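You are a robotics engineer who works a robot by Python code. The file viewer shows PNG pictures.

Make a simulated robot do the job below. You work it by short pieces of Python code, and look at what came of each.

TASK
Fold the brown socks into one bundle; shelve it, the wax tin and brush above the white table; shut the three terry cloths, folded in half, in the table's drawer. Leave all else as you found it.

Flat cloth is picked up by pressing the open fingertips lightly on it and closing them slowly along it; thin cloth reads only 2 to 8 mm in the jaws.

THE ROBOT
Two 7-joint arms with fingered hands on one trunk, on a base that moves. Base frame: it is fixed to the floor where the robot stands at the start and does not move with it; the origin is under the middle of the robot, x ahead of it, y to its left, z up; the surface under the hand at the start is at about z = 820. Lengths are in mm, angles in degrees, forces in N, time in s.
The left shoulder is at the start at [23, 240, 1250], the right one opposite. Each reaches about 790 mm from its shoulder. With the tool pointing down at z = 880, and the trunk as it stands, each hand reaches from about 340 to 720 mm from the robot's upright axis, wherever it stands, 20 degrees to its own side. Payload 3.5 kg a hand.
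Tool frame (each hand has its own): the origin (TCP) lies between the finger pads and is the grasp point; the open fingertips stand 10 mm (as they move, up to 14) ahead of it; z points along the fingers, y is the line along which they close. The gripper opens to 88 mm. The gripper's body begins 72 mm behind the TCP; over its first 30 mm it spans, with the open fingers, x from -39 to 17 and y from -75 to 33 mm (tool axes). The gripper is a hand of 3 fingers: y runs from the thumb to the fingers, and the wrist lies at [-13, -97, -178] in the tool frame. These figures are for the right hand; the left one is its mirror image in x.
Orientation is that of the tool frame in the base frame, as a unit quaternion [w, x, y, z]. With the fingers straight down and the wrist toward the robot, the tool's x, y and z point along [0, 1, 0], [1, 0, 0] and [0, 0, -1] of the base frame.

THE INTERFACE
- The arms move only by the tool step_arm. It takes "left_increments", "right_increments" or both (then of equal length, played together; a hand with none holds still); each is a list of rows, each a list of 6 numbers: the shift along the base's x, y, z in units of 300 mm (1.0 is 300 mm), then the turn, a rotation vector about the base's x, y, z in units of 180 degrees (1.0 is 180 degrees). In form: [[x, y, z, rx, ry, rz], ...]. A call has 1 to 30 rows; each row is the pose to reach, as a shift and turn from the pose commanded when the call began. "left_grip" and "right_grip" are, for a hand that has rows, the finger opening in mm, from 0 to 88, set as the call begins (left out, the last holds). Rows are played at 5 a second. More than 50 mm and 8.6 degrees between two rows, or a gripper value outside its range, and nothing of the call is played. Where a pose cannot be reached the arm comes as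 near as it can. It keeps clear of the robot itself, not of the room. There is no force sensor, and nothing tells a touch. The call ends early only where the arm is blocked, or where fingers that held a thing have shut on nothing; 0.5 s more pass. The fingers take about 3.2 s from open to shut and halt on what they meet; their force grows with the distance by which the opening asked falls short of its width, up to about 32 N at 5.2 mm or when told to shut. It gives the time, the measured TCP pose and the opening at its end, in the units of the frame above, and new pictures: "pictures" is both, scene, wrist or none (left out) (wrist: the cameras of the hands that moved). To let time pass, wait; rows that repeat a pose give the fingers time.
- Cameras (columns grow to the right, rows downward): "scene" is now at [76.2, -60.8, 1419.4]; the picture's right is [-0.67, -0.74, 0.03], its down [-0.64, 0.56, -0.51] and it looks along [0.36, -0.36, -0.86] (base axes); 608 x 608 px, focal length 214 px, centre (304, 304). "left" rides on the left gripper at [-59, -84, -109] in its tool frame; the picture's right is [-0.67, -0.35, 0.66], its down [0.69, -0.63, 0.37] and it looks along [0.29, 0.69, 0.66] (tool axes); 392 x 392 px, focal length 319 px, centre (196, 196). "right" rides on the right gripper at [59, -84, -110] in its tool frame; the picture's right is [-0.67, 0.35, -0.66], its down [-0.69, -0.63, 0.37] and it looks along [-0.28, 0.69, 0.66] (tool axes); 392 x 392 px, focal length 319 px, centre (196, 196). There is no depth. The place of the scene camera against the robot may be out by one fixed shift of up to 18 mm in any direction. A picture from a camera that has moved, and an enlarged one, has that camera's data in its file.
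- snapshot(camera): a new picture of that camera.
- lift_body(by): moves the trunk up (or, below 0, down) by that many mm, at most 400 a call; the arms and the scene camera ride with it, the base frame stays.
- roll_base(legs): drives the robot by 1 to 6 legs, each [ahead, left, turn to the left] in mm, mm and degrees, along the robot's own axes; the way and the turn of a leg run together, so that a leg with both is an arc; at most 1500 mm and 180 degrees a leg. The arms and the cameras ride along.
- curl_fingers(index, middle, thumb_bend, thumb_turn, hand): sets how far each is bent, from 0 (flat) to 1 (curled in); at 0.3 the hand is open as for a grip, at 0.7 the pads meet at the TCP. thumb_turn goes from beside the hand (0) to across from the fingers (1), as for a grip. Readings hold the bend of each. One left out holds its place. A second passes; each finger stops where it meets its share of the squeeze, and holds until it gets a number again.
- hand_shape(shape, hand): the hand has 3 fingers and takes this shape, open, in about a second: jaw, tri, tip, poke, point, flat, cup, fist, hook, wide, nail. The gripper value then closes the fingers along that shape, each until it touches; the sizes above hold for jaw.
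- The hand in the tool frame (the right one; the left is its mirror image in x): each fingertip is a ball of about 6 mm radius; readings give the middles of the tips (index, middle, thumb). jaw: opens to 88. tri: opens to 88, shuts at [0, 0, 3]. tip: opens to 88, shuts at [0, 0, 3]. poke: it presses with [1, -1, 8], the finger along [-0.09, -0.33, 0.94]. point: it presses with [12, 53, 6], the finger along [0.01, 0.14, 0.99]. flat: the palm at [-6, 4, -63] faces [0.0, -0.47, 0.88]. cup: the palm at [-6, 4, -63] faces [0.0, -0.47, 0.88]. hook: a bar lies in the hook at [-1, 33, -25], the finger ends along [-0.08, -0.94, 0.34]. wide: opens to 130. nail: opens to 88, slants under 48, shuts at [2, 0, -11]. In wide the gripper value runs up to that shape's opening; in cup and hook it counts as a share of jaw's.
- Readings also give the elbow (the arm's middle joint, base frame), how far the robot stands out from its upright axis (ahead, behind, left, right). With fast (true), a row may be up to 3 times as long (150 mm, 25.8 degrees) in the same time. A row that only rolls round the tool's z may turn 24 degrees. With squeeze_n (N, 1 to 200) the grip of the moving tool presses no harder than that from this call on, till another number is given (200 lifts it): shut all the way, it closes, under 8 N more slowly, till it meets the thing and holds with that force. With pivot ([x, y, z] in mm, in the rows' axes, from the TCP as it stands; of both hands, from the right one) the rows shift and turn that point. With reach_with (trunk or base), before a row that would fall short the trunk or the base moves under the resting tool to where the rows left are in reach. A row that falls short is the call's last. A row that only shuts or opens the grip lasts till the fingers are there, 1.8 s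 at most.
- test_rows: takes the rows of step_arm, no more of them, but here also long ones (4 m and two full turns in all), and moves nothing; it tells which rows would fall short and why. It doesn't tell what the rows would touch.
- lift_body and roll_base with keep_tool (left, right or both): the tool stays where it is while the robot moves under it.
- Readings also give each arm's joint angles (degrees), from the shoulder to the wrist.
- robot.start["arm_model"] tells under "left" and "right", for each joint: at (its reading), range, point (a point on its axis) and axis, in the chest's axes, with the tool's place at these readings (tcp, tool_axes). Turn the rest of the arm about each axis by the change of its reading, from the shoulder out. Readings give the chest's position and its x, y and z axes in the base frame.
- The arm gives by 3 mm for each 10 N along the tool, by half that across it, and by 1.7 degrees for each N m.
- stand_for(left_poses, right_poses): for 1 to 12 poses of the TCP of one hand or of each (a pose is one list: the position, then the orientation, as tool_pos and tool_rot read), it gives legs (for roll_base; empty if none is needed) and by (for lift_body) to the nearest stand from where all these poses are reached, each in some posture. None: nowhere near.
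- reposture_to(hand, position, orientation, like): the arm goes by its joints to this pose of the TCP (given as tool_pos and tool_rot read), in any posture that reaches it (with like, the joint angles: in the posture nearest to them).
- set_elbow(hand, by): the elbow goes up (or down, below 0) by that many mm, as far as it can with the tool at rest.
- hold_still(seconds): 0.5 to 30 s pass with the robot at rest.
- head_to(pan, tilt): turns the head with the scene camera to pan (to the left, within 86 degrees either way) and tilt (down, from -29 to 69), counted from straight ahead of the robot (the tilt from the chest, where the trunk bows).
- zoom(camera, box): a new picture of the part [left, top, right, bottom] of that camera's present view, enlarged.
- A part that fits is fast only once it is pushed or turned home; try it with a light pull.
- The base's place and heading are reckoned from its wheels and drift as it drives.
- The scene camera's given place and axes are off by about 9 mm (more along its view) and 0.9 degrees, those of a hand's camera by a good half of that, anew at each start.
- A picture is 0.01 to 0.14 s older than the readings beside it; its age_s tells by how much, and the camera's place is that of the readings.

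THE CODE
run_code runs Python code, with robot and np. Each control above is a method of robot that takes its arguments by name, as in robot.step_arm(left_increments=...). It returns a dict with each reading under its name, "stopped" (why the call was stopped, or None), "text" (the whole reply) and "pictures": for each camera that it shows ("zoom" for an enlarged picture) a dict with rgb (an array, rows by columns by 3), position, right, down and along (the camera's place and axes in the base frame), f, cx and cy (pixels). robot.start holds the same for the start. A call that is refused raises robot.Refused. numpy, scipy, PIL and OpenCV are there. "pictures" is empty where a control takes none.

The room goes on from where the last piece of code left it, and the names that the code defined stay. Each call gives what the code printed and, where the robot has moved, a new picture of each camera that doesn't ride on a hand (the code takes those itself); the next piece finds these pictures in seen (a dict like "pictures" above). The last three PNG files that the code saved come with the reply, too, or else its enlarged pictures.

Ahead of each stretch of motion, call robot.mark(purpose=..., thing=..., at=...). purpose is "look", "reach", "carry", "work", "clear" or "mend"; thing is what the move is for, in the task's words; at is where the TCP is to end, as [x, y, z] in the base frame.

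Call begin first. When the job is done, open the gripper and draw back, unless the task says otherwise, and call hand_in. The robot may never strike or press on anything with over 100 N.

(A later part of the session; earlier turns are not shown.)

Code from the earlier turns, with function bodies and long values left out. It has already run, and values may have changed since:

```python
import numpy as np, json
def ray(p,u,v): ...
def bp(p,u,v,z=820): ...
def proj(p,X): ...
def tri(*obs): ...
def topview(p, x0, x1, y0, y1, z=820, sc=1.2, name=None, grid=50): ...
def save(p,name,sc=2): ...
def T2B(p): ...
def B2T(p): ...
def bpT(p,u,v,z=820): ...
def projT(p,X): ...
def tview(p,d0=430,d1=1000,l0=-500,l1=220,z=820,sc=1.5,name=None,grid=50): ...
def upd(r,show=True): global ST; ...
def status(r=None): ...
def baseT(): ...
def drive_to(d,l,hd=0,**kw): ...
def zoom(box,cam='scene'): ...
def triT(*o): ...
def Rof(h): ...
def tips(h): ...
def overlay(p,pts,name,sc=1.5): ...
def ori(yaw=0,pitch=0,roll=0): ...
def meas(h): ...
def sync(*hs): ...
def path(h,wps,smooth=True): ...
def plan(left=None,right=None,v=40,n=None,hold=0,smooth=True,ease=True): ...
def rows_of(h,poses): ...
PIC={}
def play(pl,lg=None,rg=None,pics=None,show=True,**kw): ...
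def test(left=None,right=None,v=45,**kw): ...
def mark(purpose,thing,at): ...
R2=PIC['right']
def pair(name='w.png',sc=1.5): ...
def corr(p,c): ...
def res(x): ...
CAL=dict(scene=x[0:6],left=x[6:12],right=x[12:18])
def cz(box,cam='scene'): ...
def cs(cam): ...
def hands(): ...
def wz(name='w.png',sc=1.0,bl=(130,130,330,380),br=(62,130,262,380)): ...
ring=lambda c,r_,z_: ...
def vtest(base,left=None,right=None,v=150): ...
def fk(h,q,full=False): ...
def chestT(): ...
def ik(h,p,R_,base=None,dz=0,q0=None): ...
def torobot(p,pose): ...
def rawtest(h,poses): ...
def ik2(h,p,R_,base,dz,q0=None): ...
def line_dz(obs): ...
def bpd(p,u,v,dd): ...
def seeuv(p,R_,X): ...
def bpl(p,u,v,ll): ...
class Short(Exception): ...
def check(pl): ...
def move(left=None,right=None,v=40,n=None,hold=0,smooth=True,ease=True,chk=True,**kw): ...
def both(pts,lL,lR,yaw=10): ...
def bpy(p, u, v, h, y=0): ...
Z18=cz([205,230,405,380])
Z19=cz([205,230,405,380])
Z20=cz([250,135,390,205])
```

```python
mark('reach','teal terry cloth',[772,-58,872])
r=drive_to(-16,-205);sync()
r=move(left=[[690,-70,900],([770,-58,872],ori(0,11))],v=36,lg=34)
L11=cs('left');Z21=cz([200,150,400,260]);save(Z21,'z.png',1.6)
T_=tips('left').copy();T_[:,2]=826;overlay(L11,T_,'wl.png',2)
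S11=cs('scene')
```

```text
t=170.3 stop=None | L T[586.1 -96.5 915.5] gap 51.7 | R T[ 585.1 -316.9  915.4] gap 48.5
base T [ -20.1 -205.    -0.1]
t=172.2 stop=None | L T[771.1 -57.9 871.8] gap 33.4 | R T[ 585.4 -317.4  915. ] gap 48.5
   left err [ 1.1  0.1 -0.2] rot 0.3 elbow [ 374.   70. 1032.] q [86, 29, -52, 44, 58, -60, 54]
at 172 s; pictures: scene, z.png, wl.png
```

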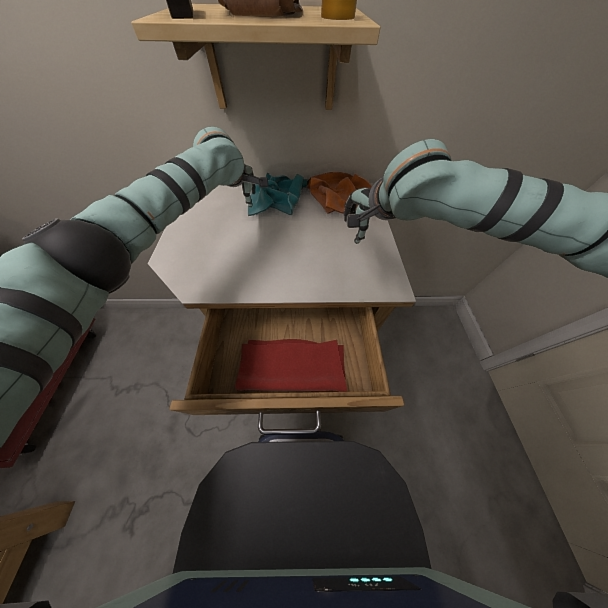

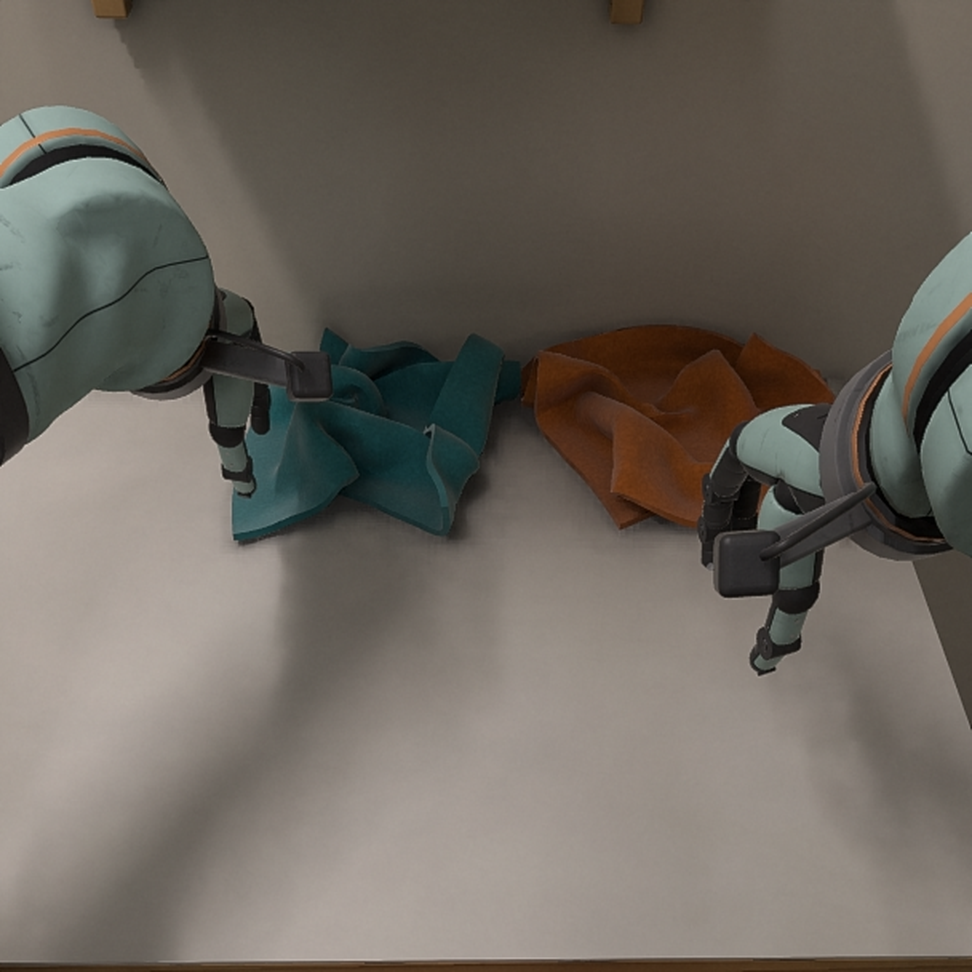

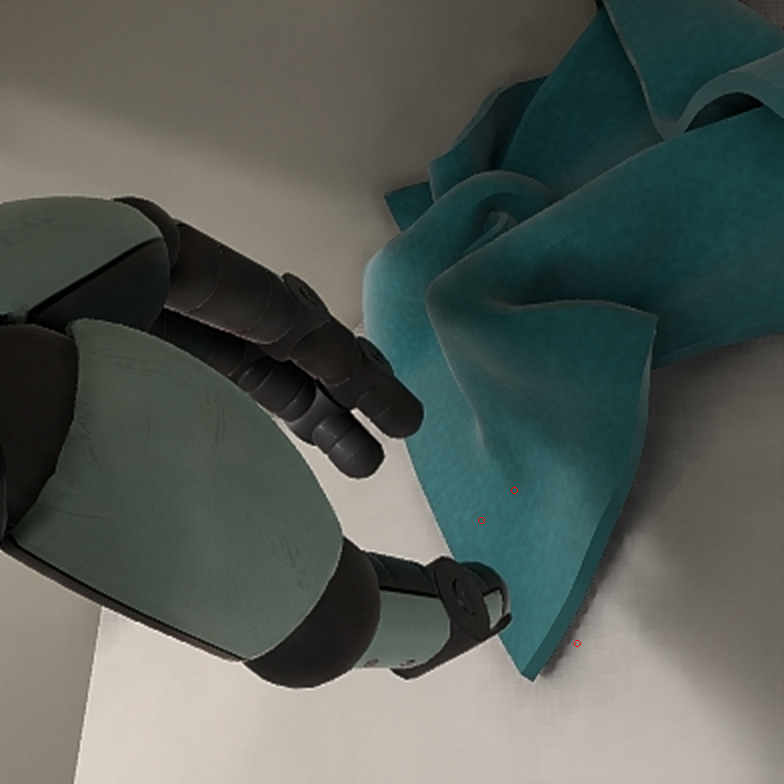

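```python
mark('reach','teal terry cloth',[773,-62,832])
r=move(left=[[773,-62,850],([773,-62,832],ori(0,10))],v=12)
r=move(left=[[773,-62,831.5]],n=1,lg=0,squeeze_n=18)
hands();save(cs('left'),'wl.png',1.8)
```

```text
t=173.5 stop=None | L T[773.9 -63.  834.7] gap 33.6 | R T[ 584.5 -317.5  915.5] gap 48.5
   left err [ 0.9 -1.   2.7] rot 0.2 elbow [ 373.   46. 1020.] q [85, 24, -53, 35, 56, -53, 50]
t=176.0 stop=None | L T[775.1 -62.7 832.9] gap 0.0 | R T[ 585.1 -317.3  915.2] gap 48.5
   left err [ 2.1 -0.7  1.4] rot 0.2 elbow [ 374.   44. 1020.] q [85, 24, -53, 34, 56, -53, 50]
left bend [0.71, 0.72, 0.7, 1.0] tips [[-6.1, -0.1, 1.7], [9.4, -3.0, 3.1], [1.2, 0.9, 2.5]] tipz [831.2 829.3 830.6]
right bend [0.48, 0.47, 0.5, 1.0] tips [[4.9, 31.1, 2.6], [-9.2, 30.7, 2.6], [-0.3, -31.7, 1.7]] tipz [917. 917. 909.]
at 176 s; pictures: scene, wl.png
```

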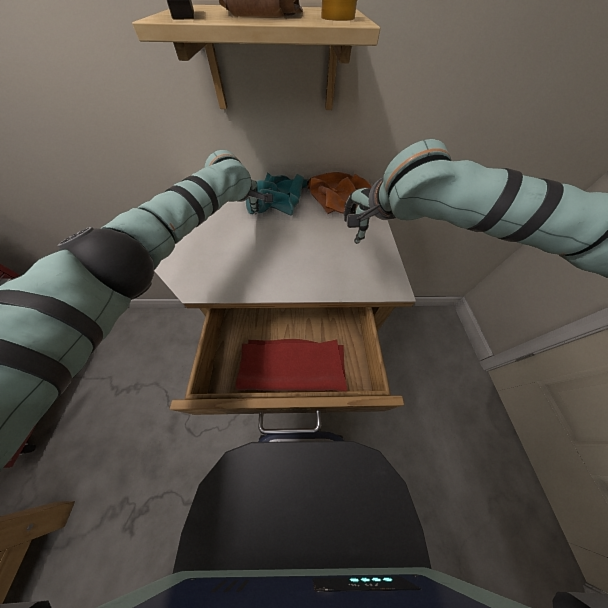

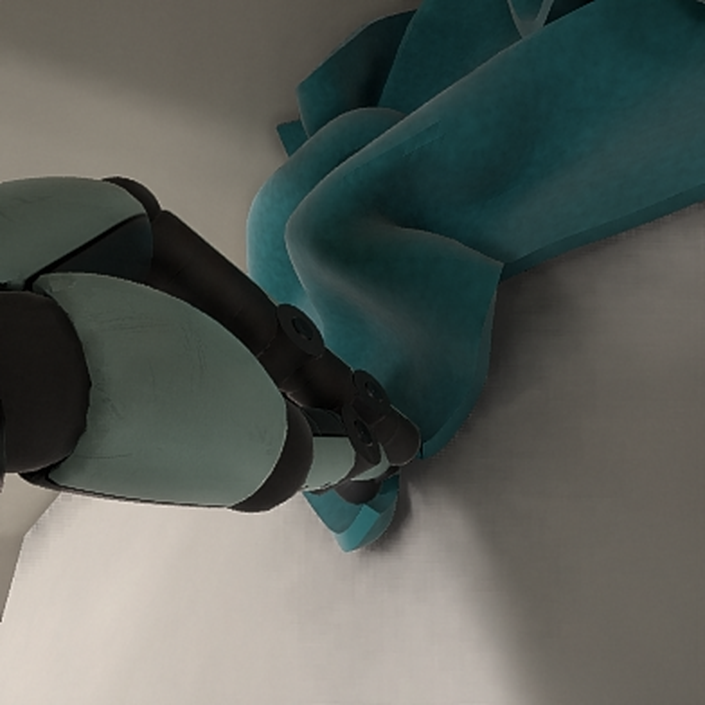

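```python
mark('work','teal terry cloth',[750,-58,875])
r=move(left=[[770,-61,848],[750,-58,875]],v=14)
hands();save(cs('left'),'wl.png',1.8)
```

```text
t=177.5 stop=None | L T[750.4 -58.6 874.4] gap 0.0 | R T[ 585.4 -317.1  915.2] gap 48.5
   left err [ 0.4 -0.6 -0.6] rot 0.2 elbow [ 368.   95. 1027.] q [84, 34, -54, 55, 58, -66, 61]
left bend [0.7, 0.72, 0.7, 1.0] tips [[-5.7, 1.7, 4.3], [9.6, 0.2, 1.8], [0.5, 1.7, 0.4]] tipz [870.5 872.7 874.3]
right bend [0.48, 0.47, 0.5, 1.0] tips [[4.9, 31.1, 2.6], [-9.2, 30.7, 2.6], [-0.3, -31.7, 1.7]] tipz [917. 917. 909.]
at 178 s; pictures: scene, wl.png
```

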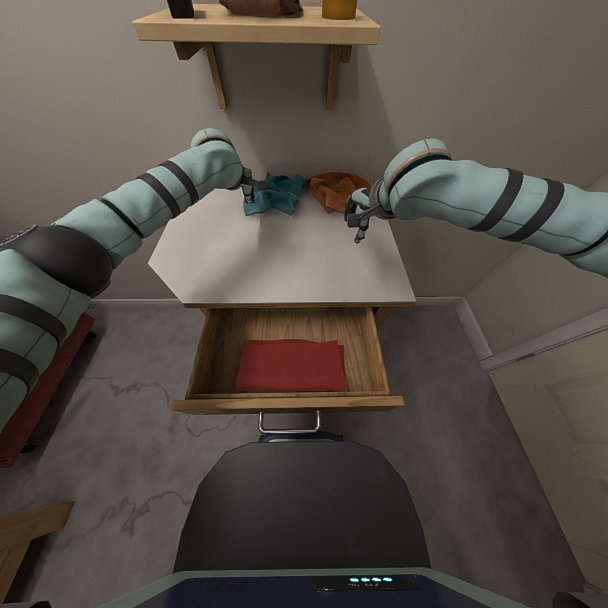

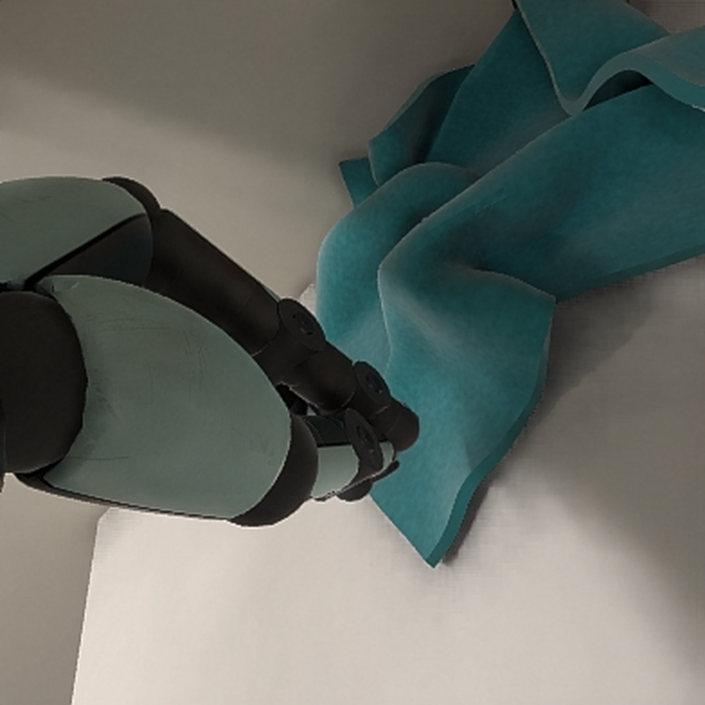

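```python
L12=cs('left');Z22=cz([235,175,305,230]);R12=cs('right')
save(Z22,'z.png',1.6);save(cz([180,100,340,330],'left'),'wl.png',2.2);save(R12,'wr.png',1.8)
print(bpT(L12,435/1.8,565/1.8,824),B2T(L12['position']),B2T(Z22['position']))
```

```text
[748.62 -34.99 824.  ] [ 655.61 -108.65  960.73] [ 186.36 -207.03 1230.65]
at 178 s; pictures: z.png, wl.png, wr.png
```

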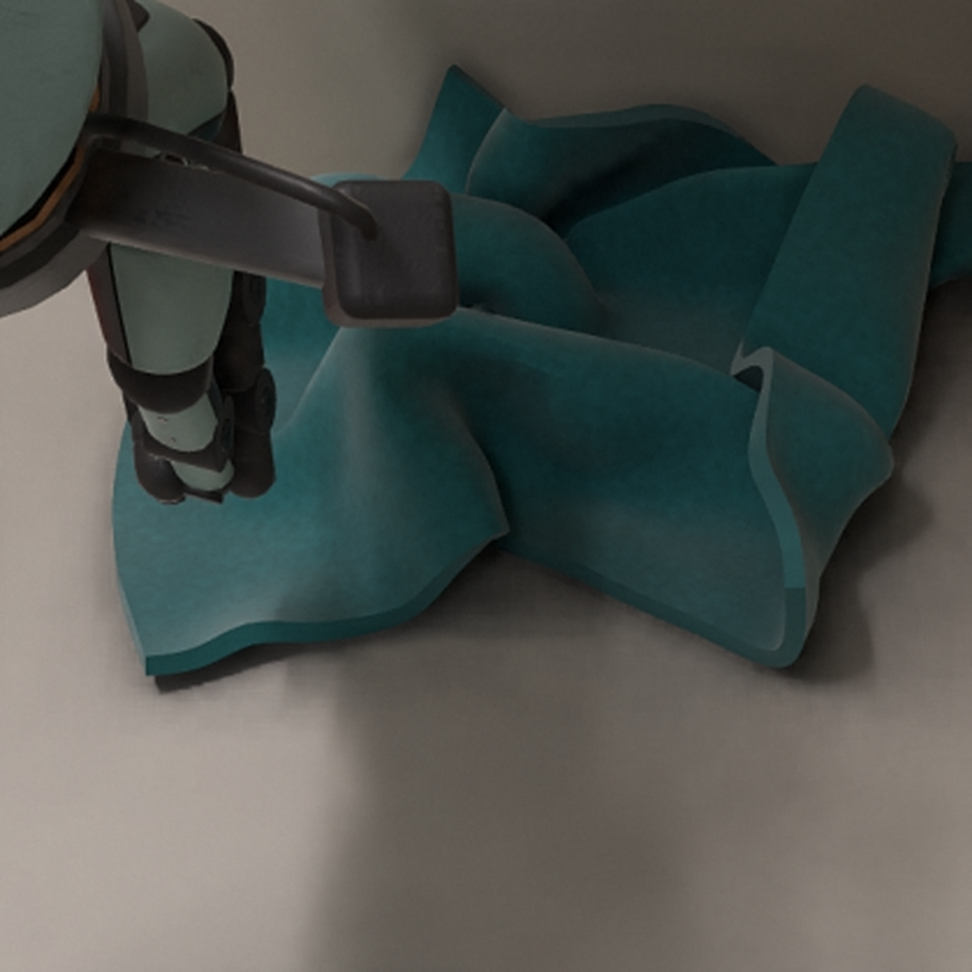

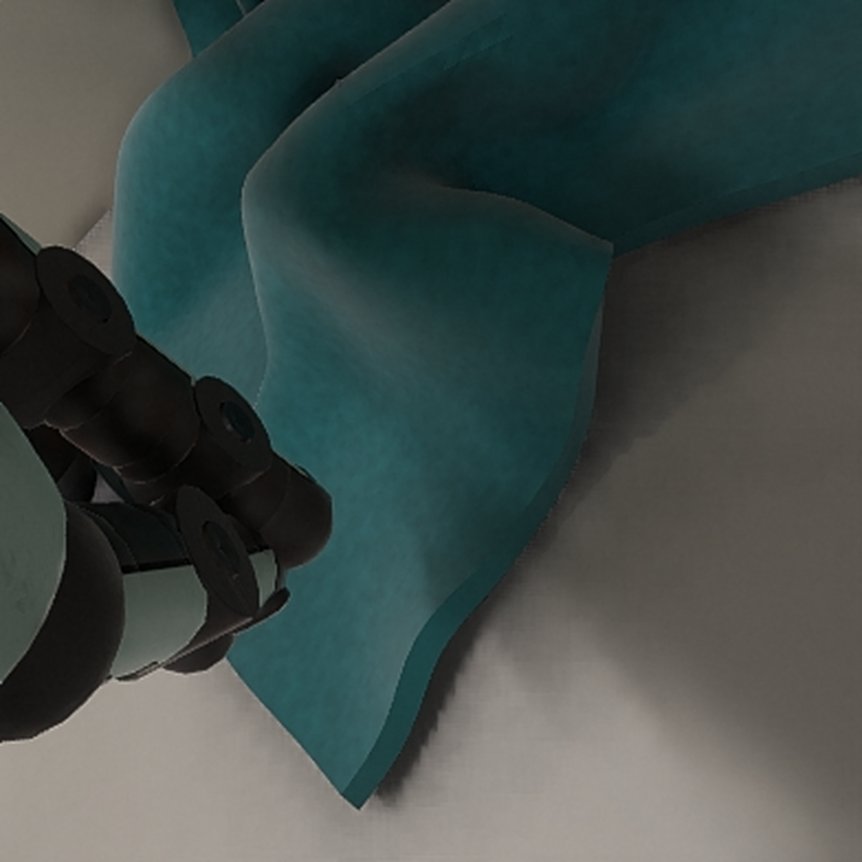

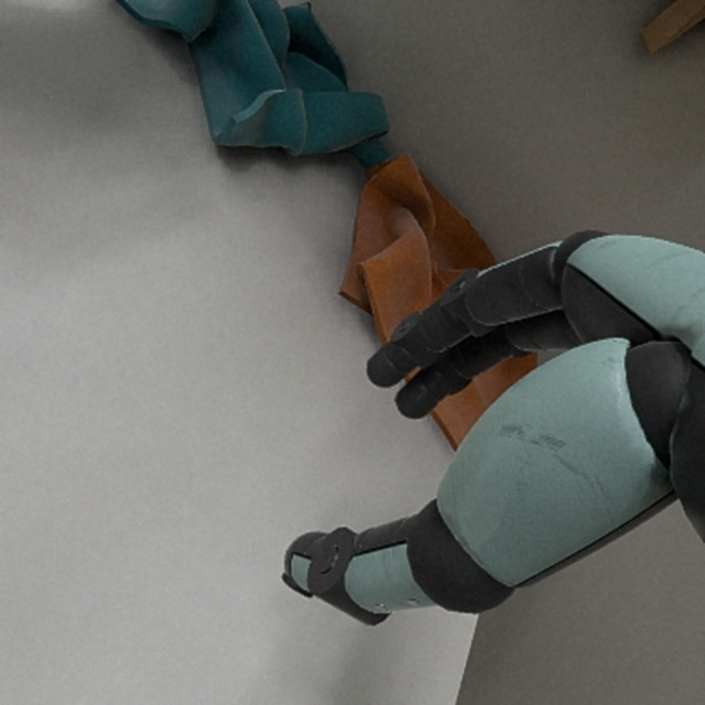

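```python
Lz=cz([180,100,340,330],'left');print(Lz['rgb'].shape)
for n,a_,b_ in [('corner top',(147,657),(343,793)),('corner bottom',(147,674),(360,808)),('arch top',(245,622),(428,622)),('arch bottom',(250,645),(447,640)),('mid top',(400,608),(553,472)),('fold',(508,530),(612,243))]:
    print(n,triT((Z22,a_[0]/1.6,a_[1]/1.6),(Lz,b_[0]/2.2,b_[1]/2.2)))
print('right corner',triT((Z22,795/1.6,587/1.6),(R12,235/1.8,118/1.8)),'bend',triT((Z22,780/1.6,663/1.6),(R12,217/1.8,143/1.8)))
```

```text
(392, 392, 3)
corner top (array([744. , -38.2, 835.6]), 0.8)
corner bottom (array([743.1, -37.7, 832.1]), 0.9)
arch top (array([756.3, -58.7, 835.3]), 2.1)
arch bottom (array([755.8, -58.4, 830.3]), 1.6)
mid top (array([759.7, -88.2, 837.1]), 1.5)
fold (array([ 774.3, -112.6,  845.9]), 0.3)
right corner (array([ 754.3, -175. ,  846.1]), 0.4) bend (array([ 771.8, -170. ,  815.8]), 0.1)
at 178 s; pictures: 419_zoom.png
```

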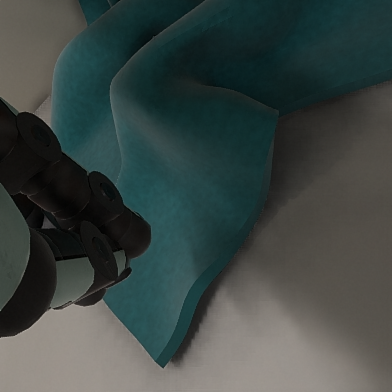

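```python
mark('mend','teal terry cloth',[780,-55,834])
r=move(left=[[768,-56,868],([780,-55,850],ori(0,11)),([780,-55,834],ori(0,10))],v=10,lg=36)
hands();save(cs('left'),'w0.png',1.8)
```

```text
t=179.5 stop=None | L T[782.2 -55.8 835.3] gap 35.9 | R T[ 584.6 -317.6  915.5] gap 48.5
   left err [ 2.2 -0.8  1.3] rot 0.2 elbow [ 376.   31. 1029.] q [87, 22, -53, 27, 59, -50, 43]
left bend [0.53, 0.53, 0.53, 1.0] tips [[-4.5, 23.6, 4.2], [9.9, 24.2, 3.9], [1.5, -24.3, 2.7]] tipz [835.3 835.7 828.4]
right bend [0.48, 0.47, 0.5, 1.0] tips [[4.9, 31.1, 2.6], [-9.2, 30.7, 2.6], [-0.3, -31.7, 1.7]] tipz [917.3 917.3 909.3]
at 180 s; pictures: scene, w0.png
```

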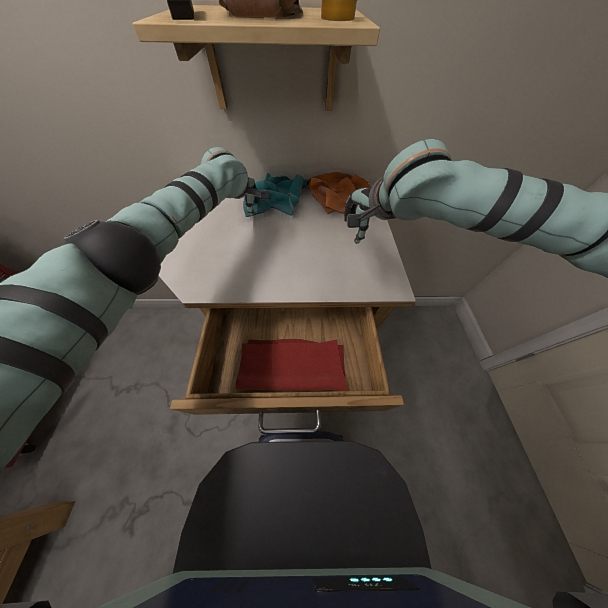

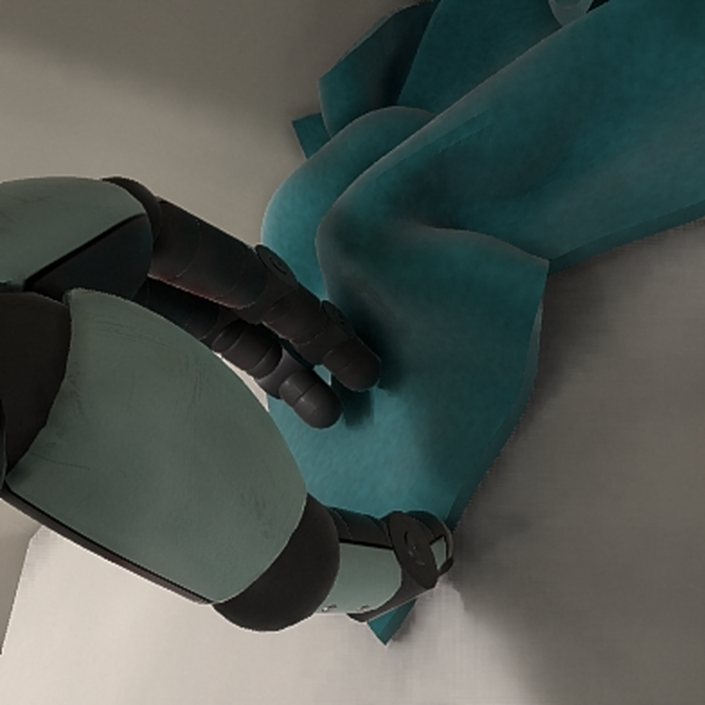

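```python
PL={'left':[(np.array([779-17*i/7,-55,830.5-2*i/7]),ori(0,7.5-4.5*i/7)) for i in range(8)]}
PL['left']+= [PL['left'][-1]]*2
check(PL)
r=play({'left':PL['left'][:1]},show=False)
r=play({'left':PL['left'][1:]},lg=0,squeeze_n=18)
hands();save(cs('left'),'wl.png',1.8)
```

```text
t=182.6 stop=None | L T[764.2 -54.8 832.7] gap 0.0 | R T[ 584.3 -317.2  915.8] gap 48.5
   left err [2.2 0.2 4.2] rot 0.3 elbow [ 377.   28. 1034.] q [88, 22, -51, 26, 65, -58, 42]
left bend [0.73, 0.7, 0.7, 1.0] tips [[-3.6, -4.7, 0.8], [6.7, 5.0, 4.2], [0.6, -8.2, 2.9]] tipz [831.6 828.8 829.3]
right bend [0.48, 0.47, 0.5, 1.0] tips [[4.9, 31.1, 2.6], [-9.2, 30.7, 2.6], [-0.3, -31.7, 1.7]] tipz [917.6 917.6 909.6]
at 183 s; pictures: scene, wl.png
```

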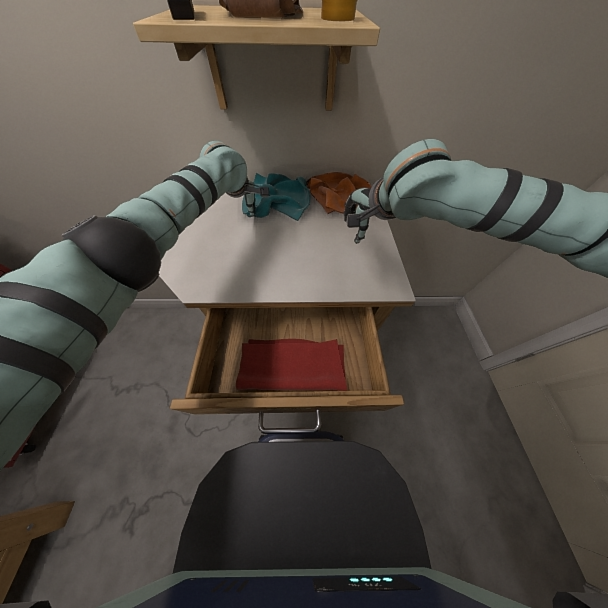

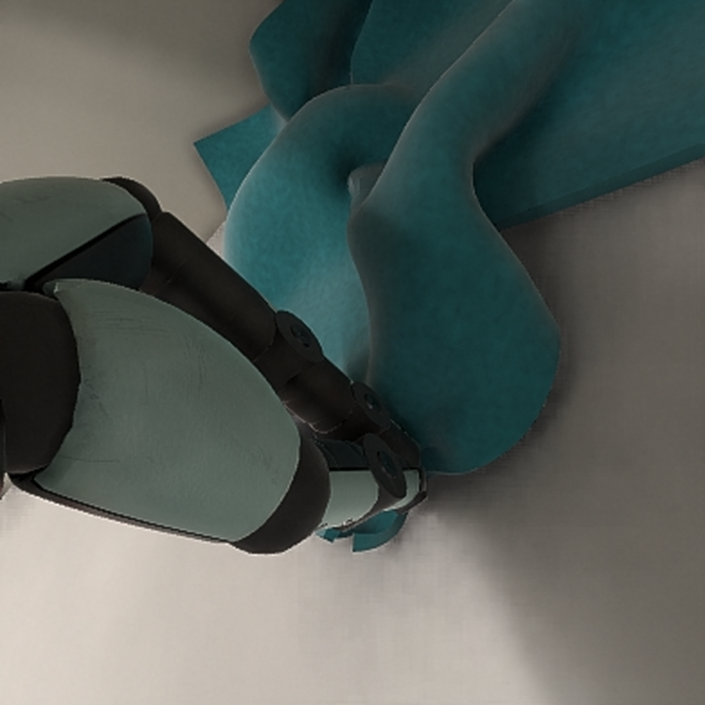

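```python
mark('work','teal terry cloth',[730,-45,885])
r=move(left=[[758,-54,850],([730,-45,885],ori(-5,8))],v=16)
hands();save(cs('left'),'wl.png',1.8);save(cz([215,140,345,240]),'z.png',1.4)
```

```text
t=184.2 stop=None | L T[730.4 -45.2 884.5] gap 0.0 | R T[ 585.6 -317.2  915.2] gap 48.5
   left err [ 0.4 -0.2 -0.5] rot 0.4 elbow [ 360.  122. 1024.] q [81, 38, -49, 63, 64, -70, 56]
left bend [0.72, 0.69, 0.7, 1.0] tips [[-3.6, -4.1, 0.8], [4.7, 5.2, 4.1], [0.2, -8.7, 3.1]] tipz [883.2 881.1 880.3]
right bend [0.48, 0.47, 0.5, 1.0] tips [[4.9, 31.1, 2.6], [-9.2, 30.7, 2.6], [-0.3, -31.7, 1.7]] tipz [917. 917. 909.]
at 184 s; pictures: scene, wl.png, z.png
```

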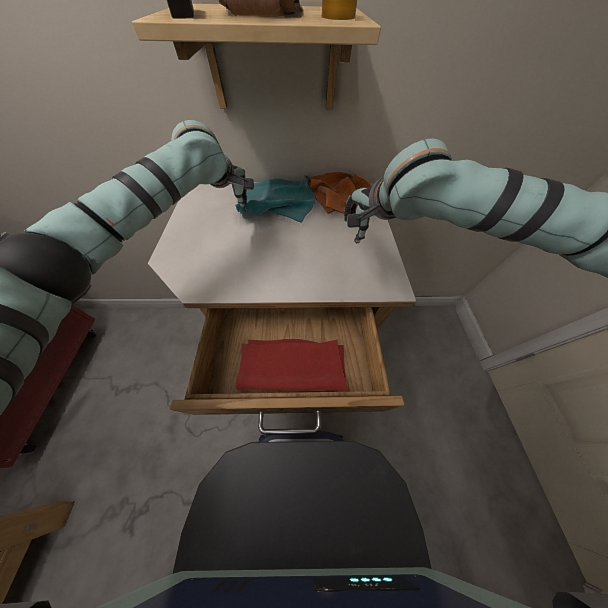

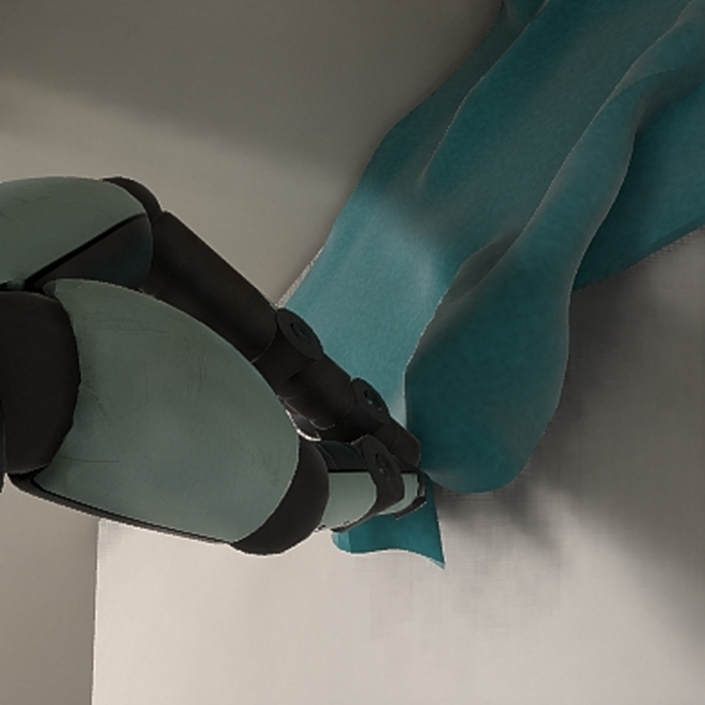

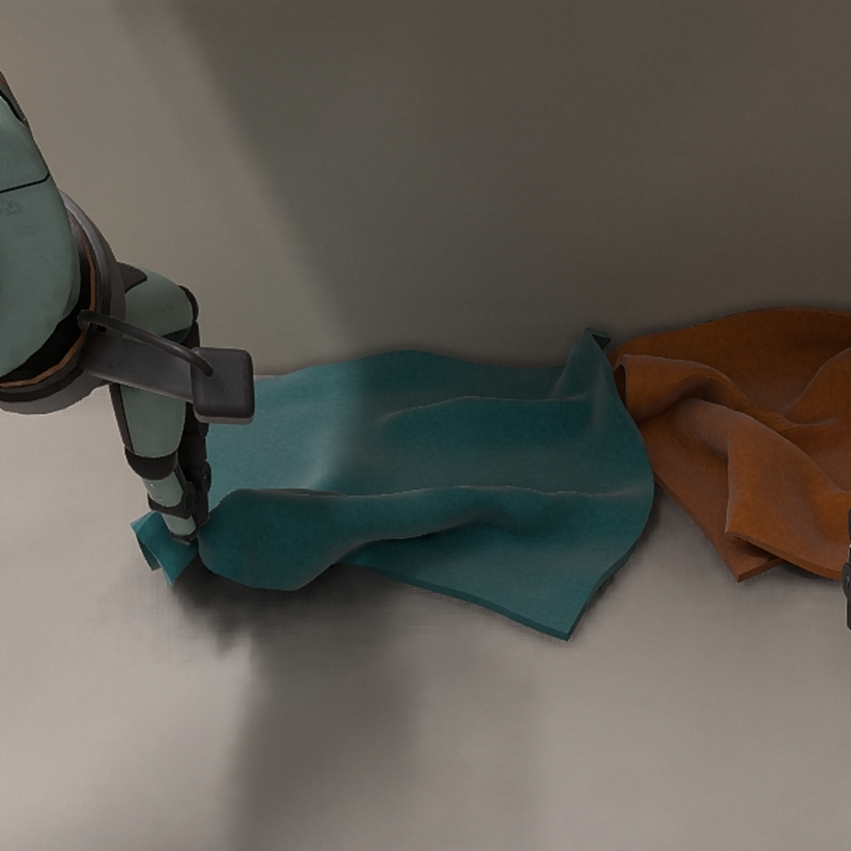

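```python
mark('work','teal terry cloth',[640,-30,980])
r=move(left=[[690,-35,930],([640,-30,980],ori(-12,14))],v=22)
hands();L13=cs('left');R13=cs('right');PIC['left']=L13;PIC['right']=R13;pair();Z23=cz([195,120,355,260]);save(Z23,'z.png',1.6)
```

```text
t=186.2 stop=None | L T[639.9 -29.6 979.7] gap 0.0 | R T[ 585.5 -316.8  915.1] gap 48.5
   left err [-0.1  0.4 -0.3] rot 0.2 elbow [ 316.  214. 1049.] q [76, 57, -42, 98, 73, -81, 65]
left bend [0.72, 0.69, 0.7, 1.0] tips [[-3.6, -4.1, 0.8], [5.1, 4.6, 5.0], [1.0, -8.6, 3.3]] tipz [977.9 975.9 974.4]
right bend [0.48, 0.47, 0.5, 1.0] tips [[4.9, 31.1, 2.6], [-9.2, 30.7, 2.6], [-0.3, -31.7, 1.7]] tipz [916.9 916.9 908.9]
at 186 s; pictures: scene, w.png, z.png
```

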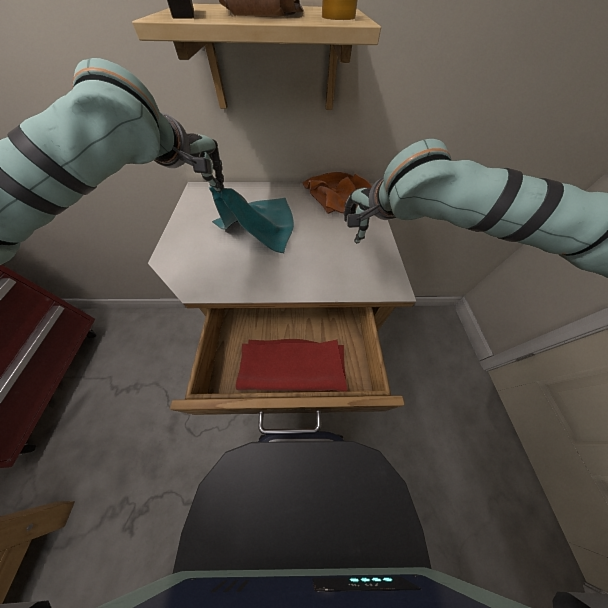

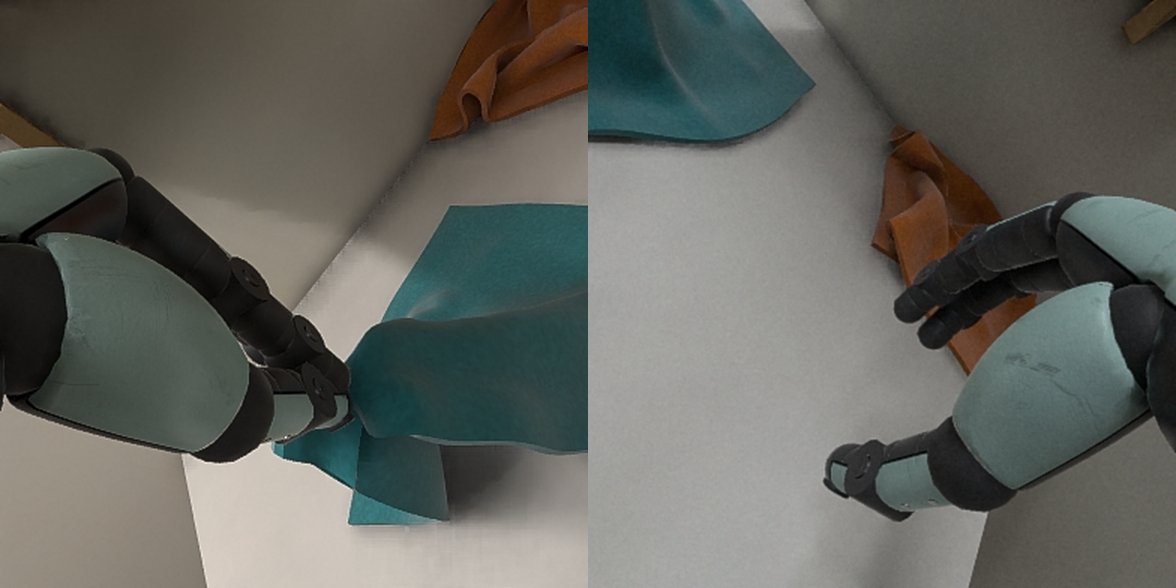

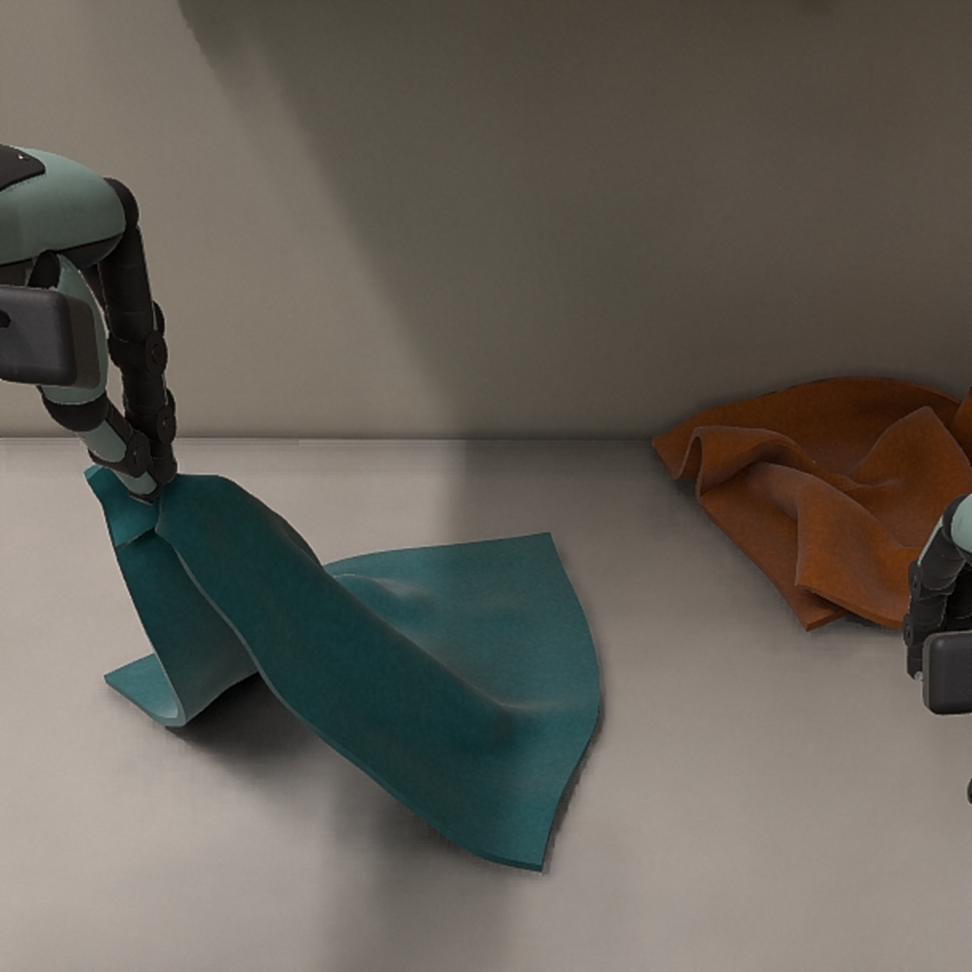

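```python
print('corner',bpT(Z23,542/1.6,868/1.6,824),'rear right',bpT(Z23,549/1.6,533/1.6,826),'rear left',bpT(Z23,105/1.6,678/1.6,826))
print([bpT(Z23,u/1.6,v/1.6,zz).round() for u,v,zz in [(490,857,825),(490,857,832),(440,830,835),(440,830,850),(560,810,825),(598,710,825)]])
save(cz([255,225,300,260]),'z.png',1.4)
```

```text
corner [ 601.18 -156.94  824.  ] rear right [ 848.29 -148.68  826.  ] rear left [725.37  60.26 826.  ]
[array([ 607., -134.,  825.]), array([ 599., -135.,  832.]), array([ 612., -113.,  835.]), array([ 596., -117.,  850.]), array([ 636., -163.,  825.]), array([ 705., -179.,  825.])]
at 186 s; pictures: z.png
```

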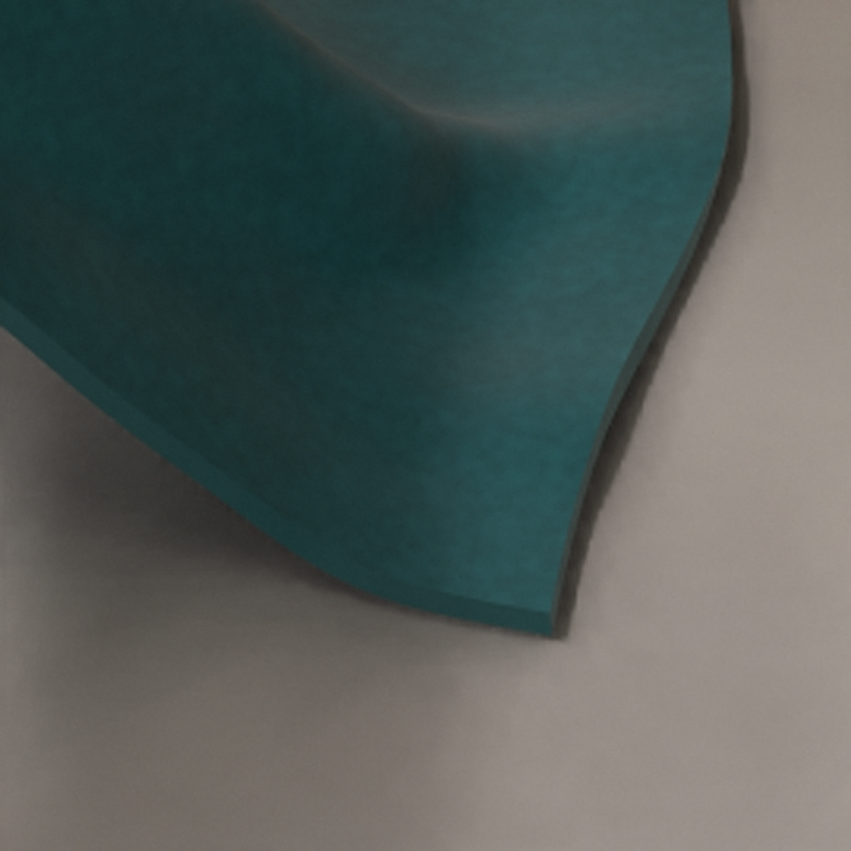

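```python
mark('reach','teal terry cloth',[575,-175,875])
r=move(left=[[640,-55,1025]],right=[[565,-240,900],([570,-175,875],ori(0,12))],v=28,rg=36)
L13=cs('left');R13=cs('right');PIC['left']=L13;PIC['right']=R13;pair(sc=1.8);Z23=cz([195,130,355,280]);save(Z23,'z.png',1.6)
```

```text
t=188.6 stop=None | L T[ 641.1  -55.  1024.7] gap 0.0 | R T[ 570.1 -175.2  875.1] gap 35.7
   left err [ 1.1 -0.  -0.3] rot 0.2 elbow [ 334.  193. 1073.] q [83, 54, -43, 96, 78, -87, 68]
   right err [ 0.1 -0.2  0.1] rot 0.3 elbow [ 375. -470. 1036.] q [88, 28, -71, 95, 63, -104, 118]
at 189 s; pictures: scene, w.png, z.png
```

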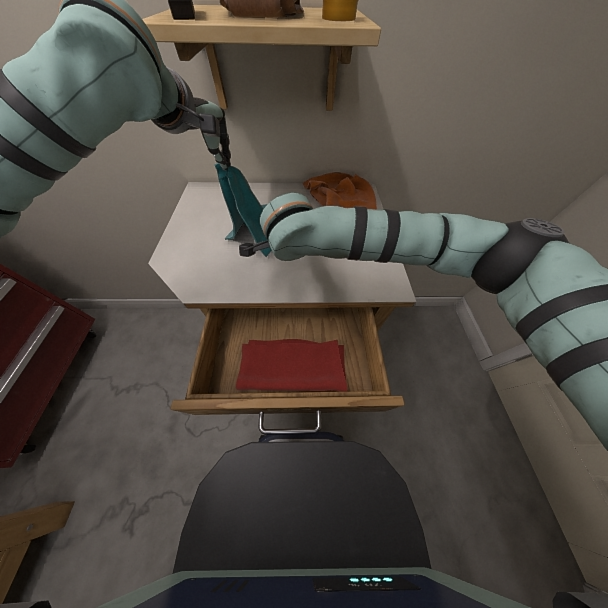

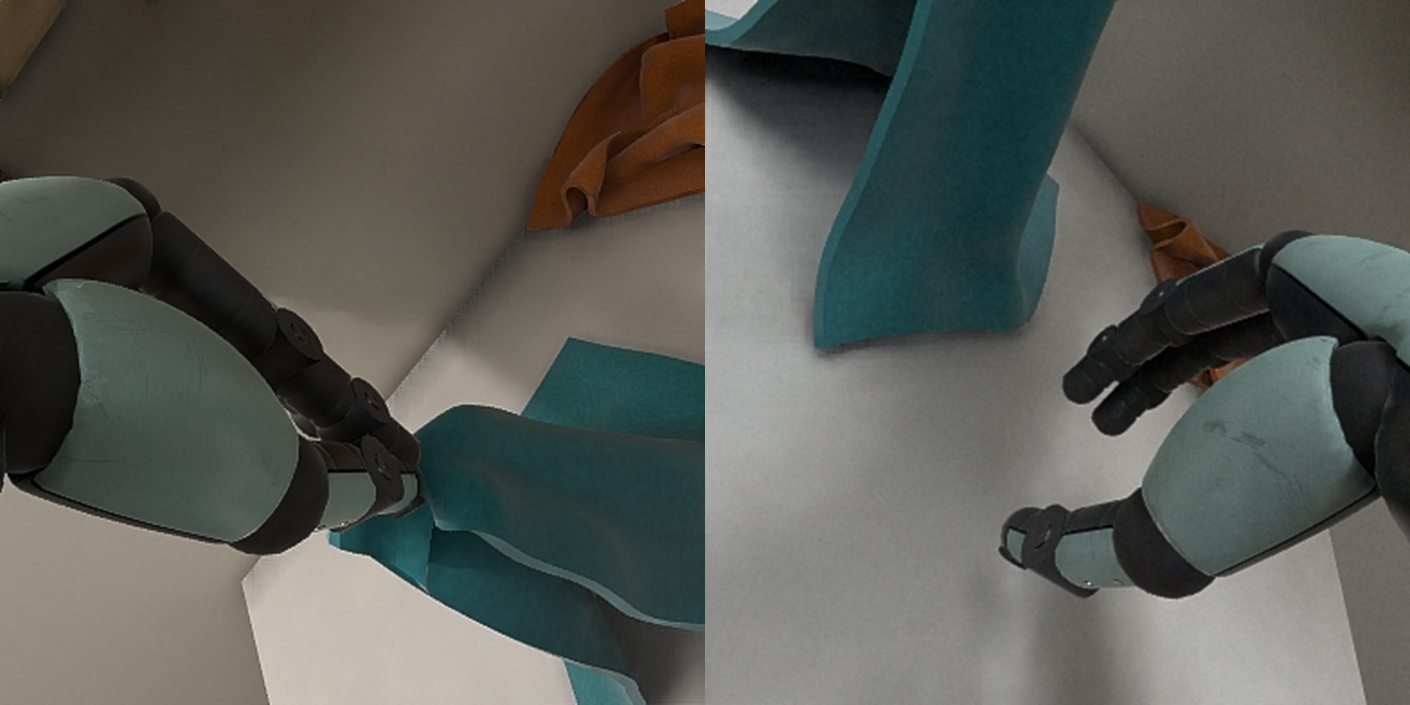

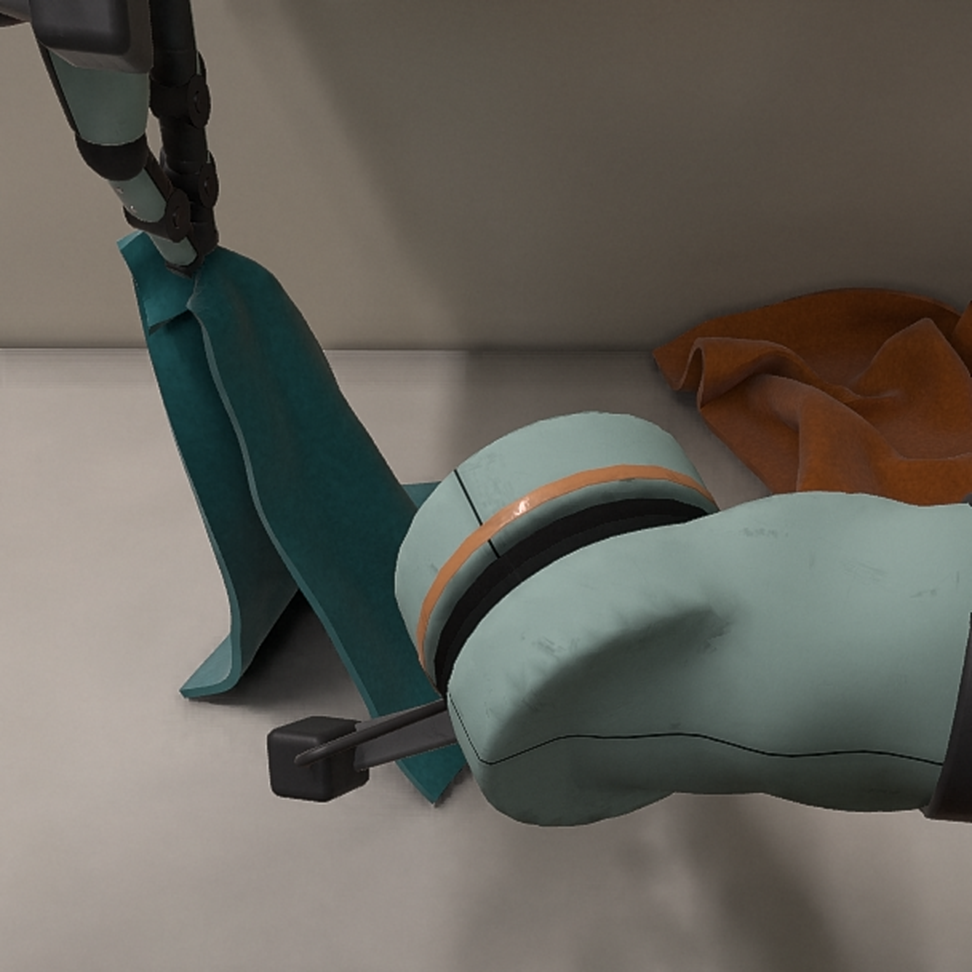

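```python
mark('reach','teal terry cloth',[560,-190,880])
r=move(left=[[600,-30,985],([560,-10,925],ori(-12,12))],right=[([550,-215,885],ori(5,6))],v=22,rg=40)
L13=cs('left');R13=cs('right');PIC['left']=L13;PIC['right']=R13;pair(sc=1.8);Z23=cz([180,150,340,300]);save(Z23,'z.png',1.6)
```

```text
t=190.7 stop=None | L T[560.5 -10.1 924.3] gap 0.0 | R T[ 550.3 -215.6  884.7] gap 38.9
   left err [ 0.5 -0.1 -0.7] rot 0.2 elbow [ 268.  260. 1032.] q [63, 66, -42, 118, 69, -81, 76]
   right err [ 0.3 -0.6 -0.3] rot 0.1 elbow [ 369. -519. 1046.] q [87, 38, -68, 104, 70, -100, 110]
at 191 s; pictures: scene, w.png, z.png
```

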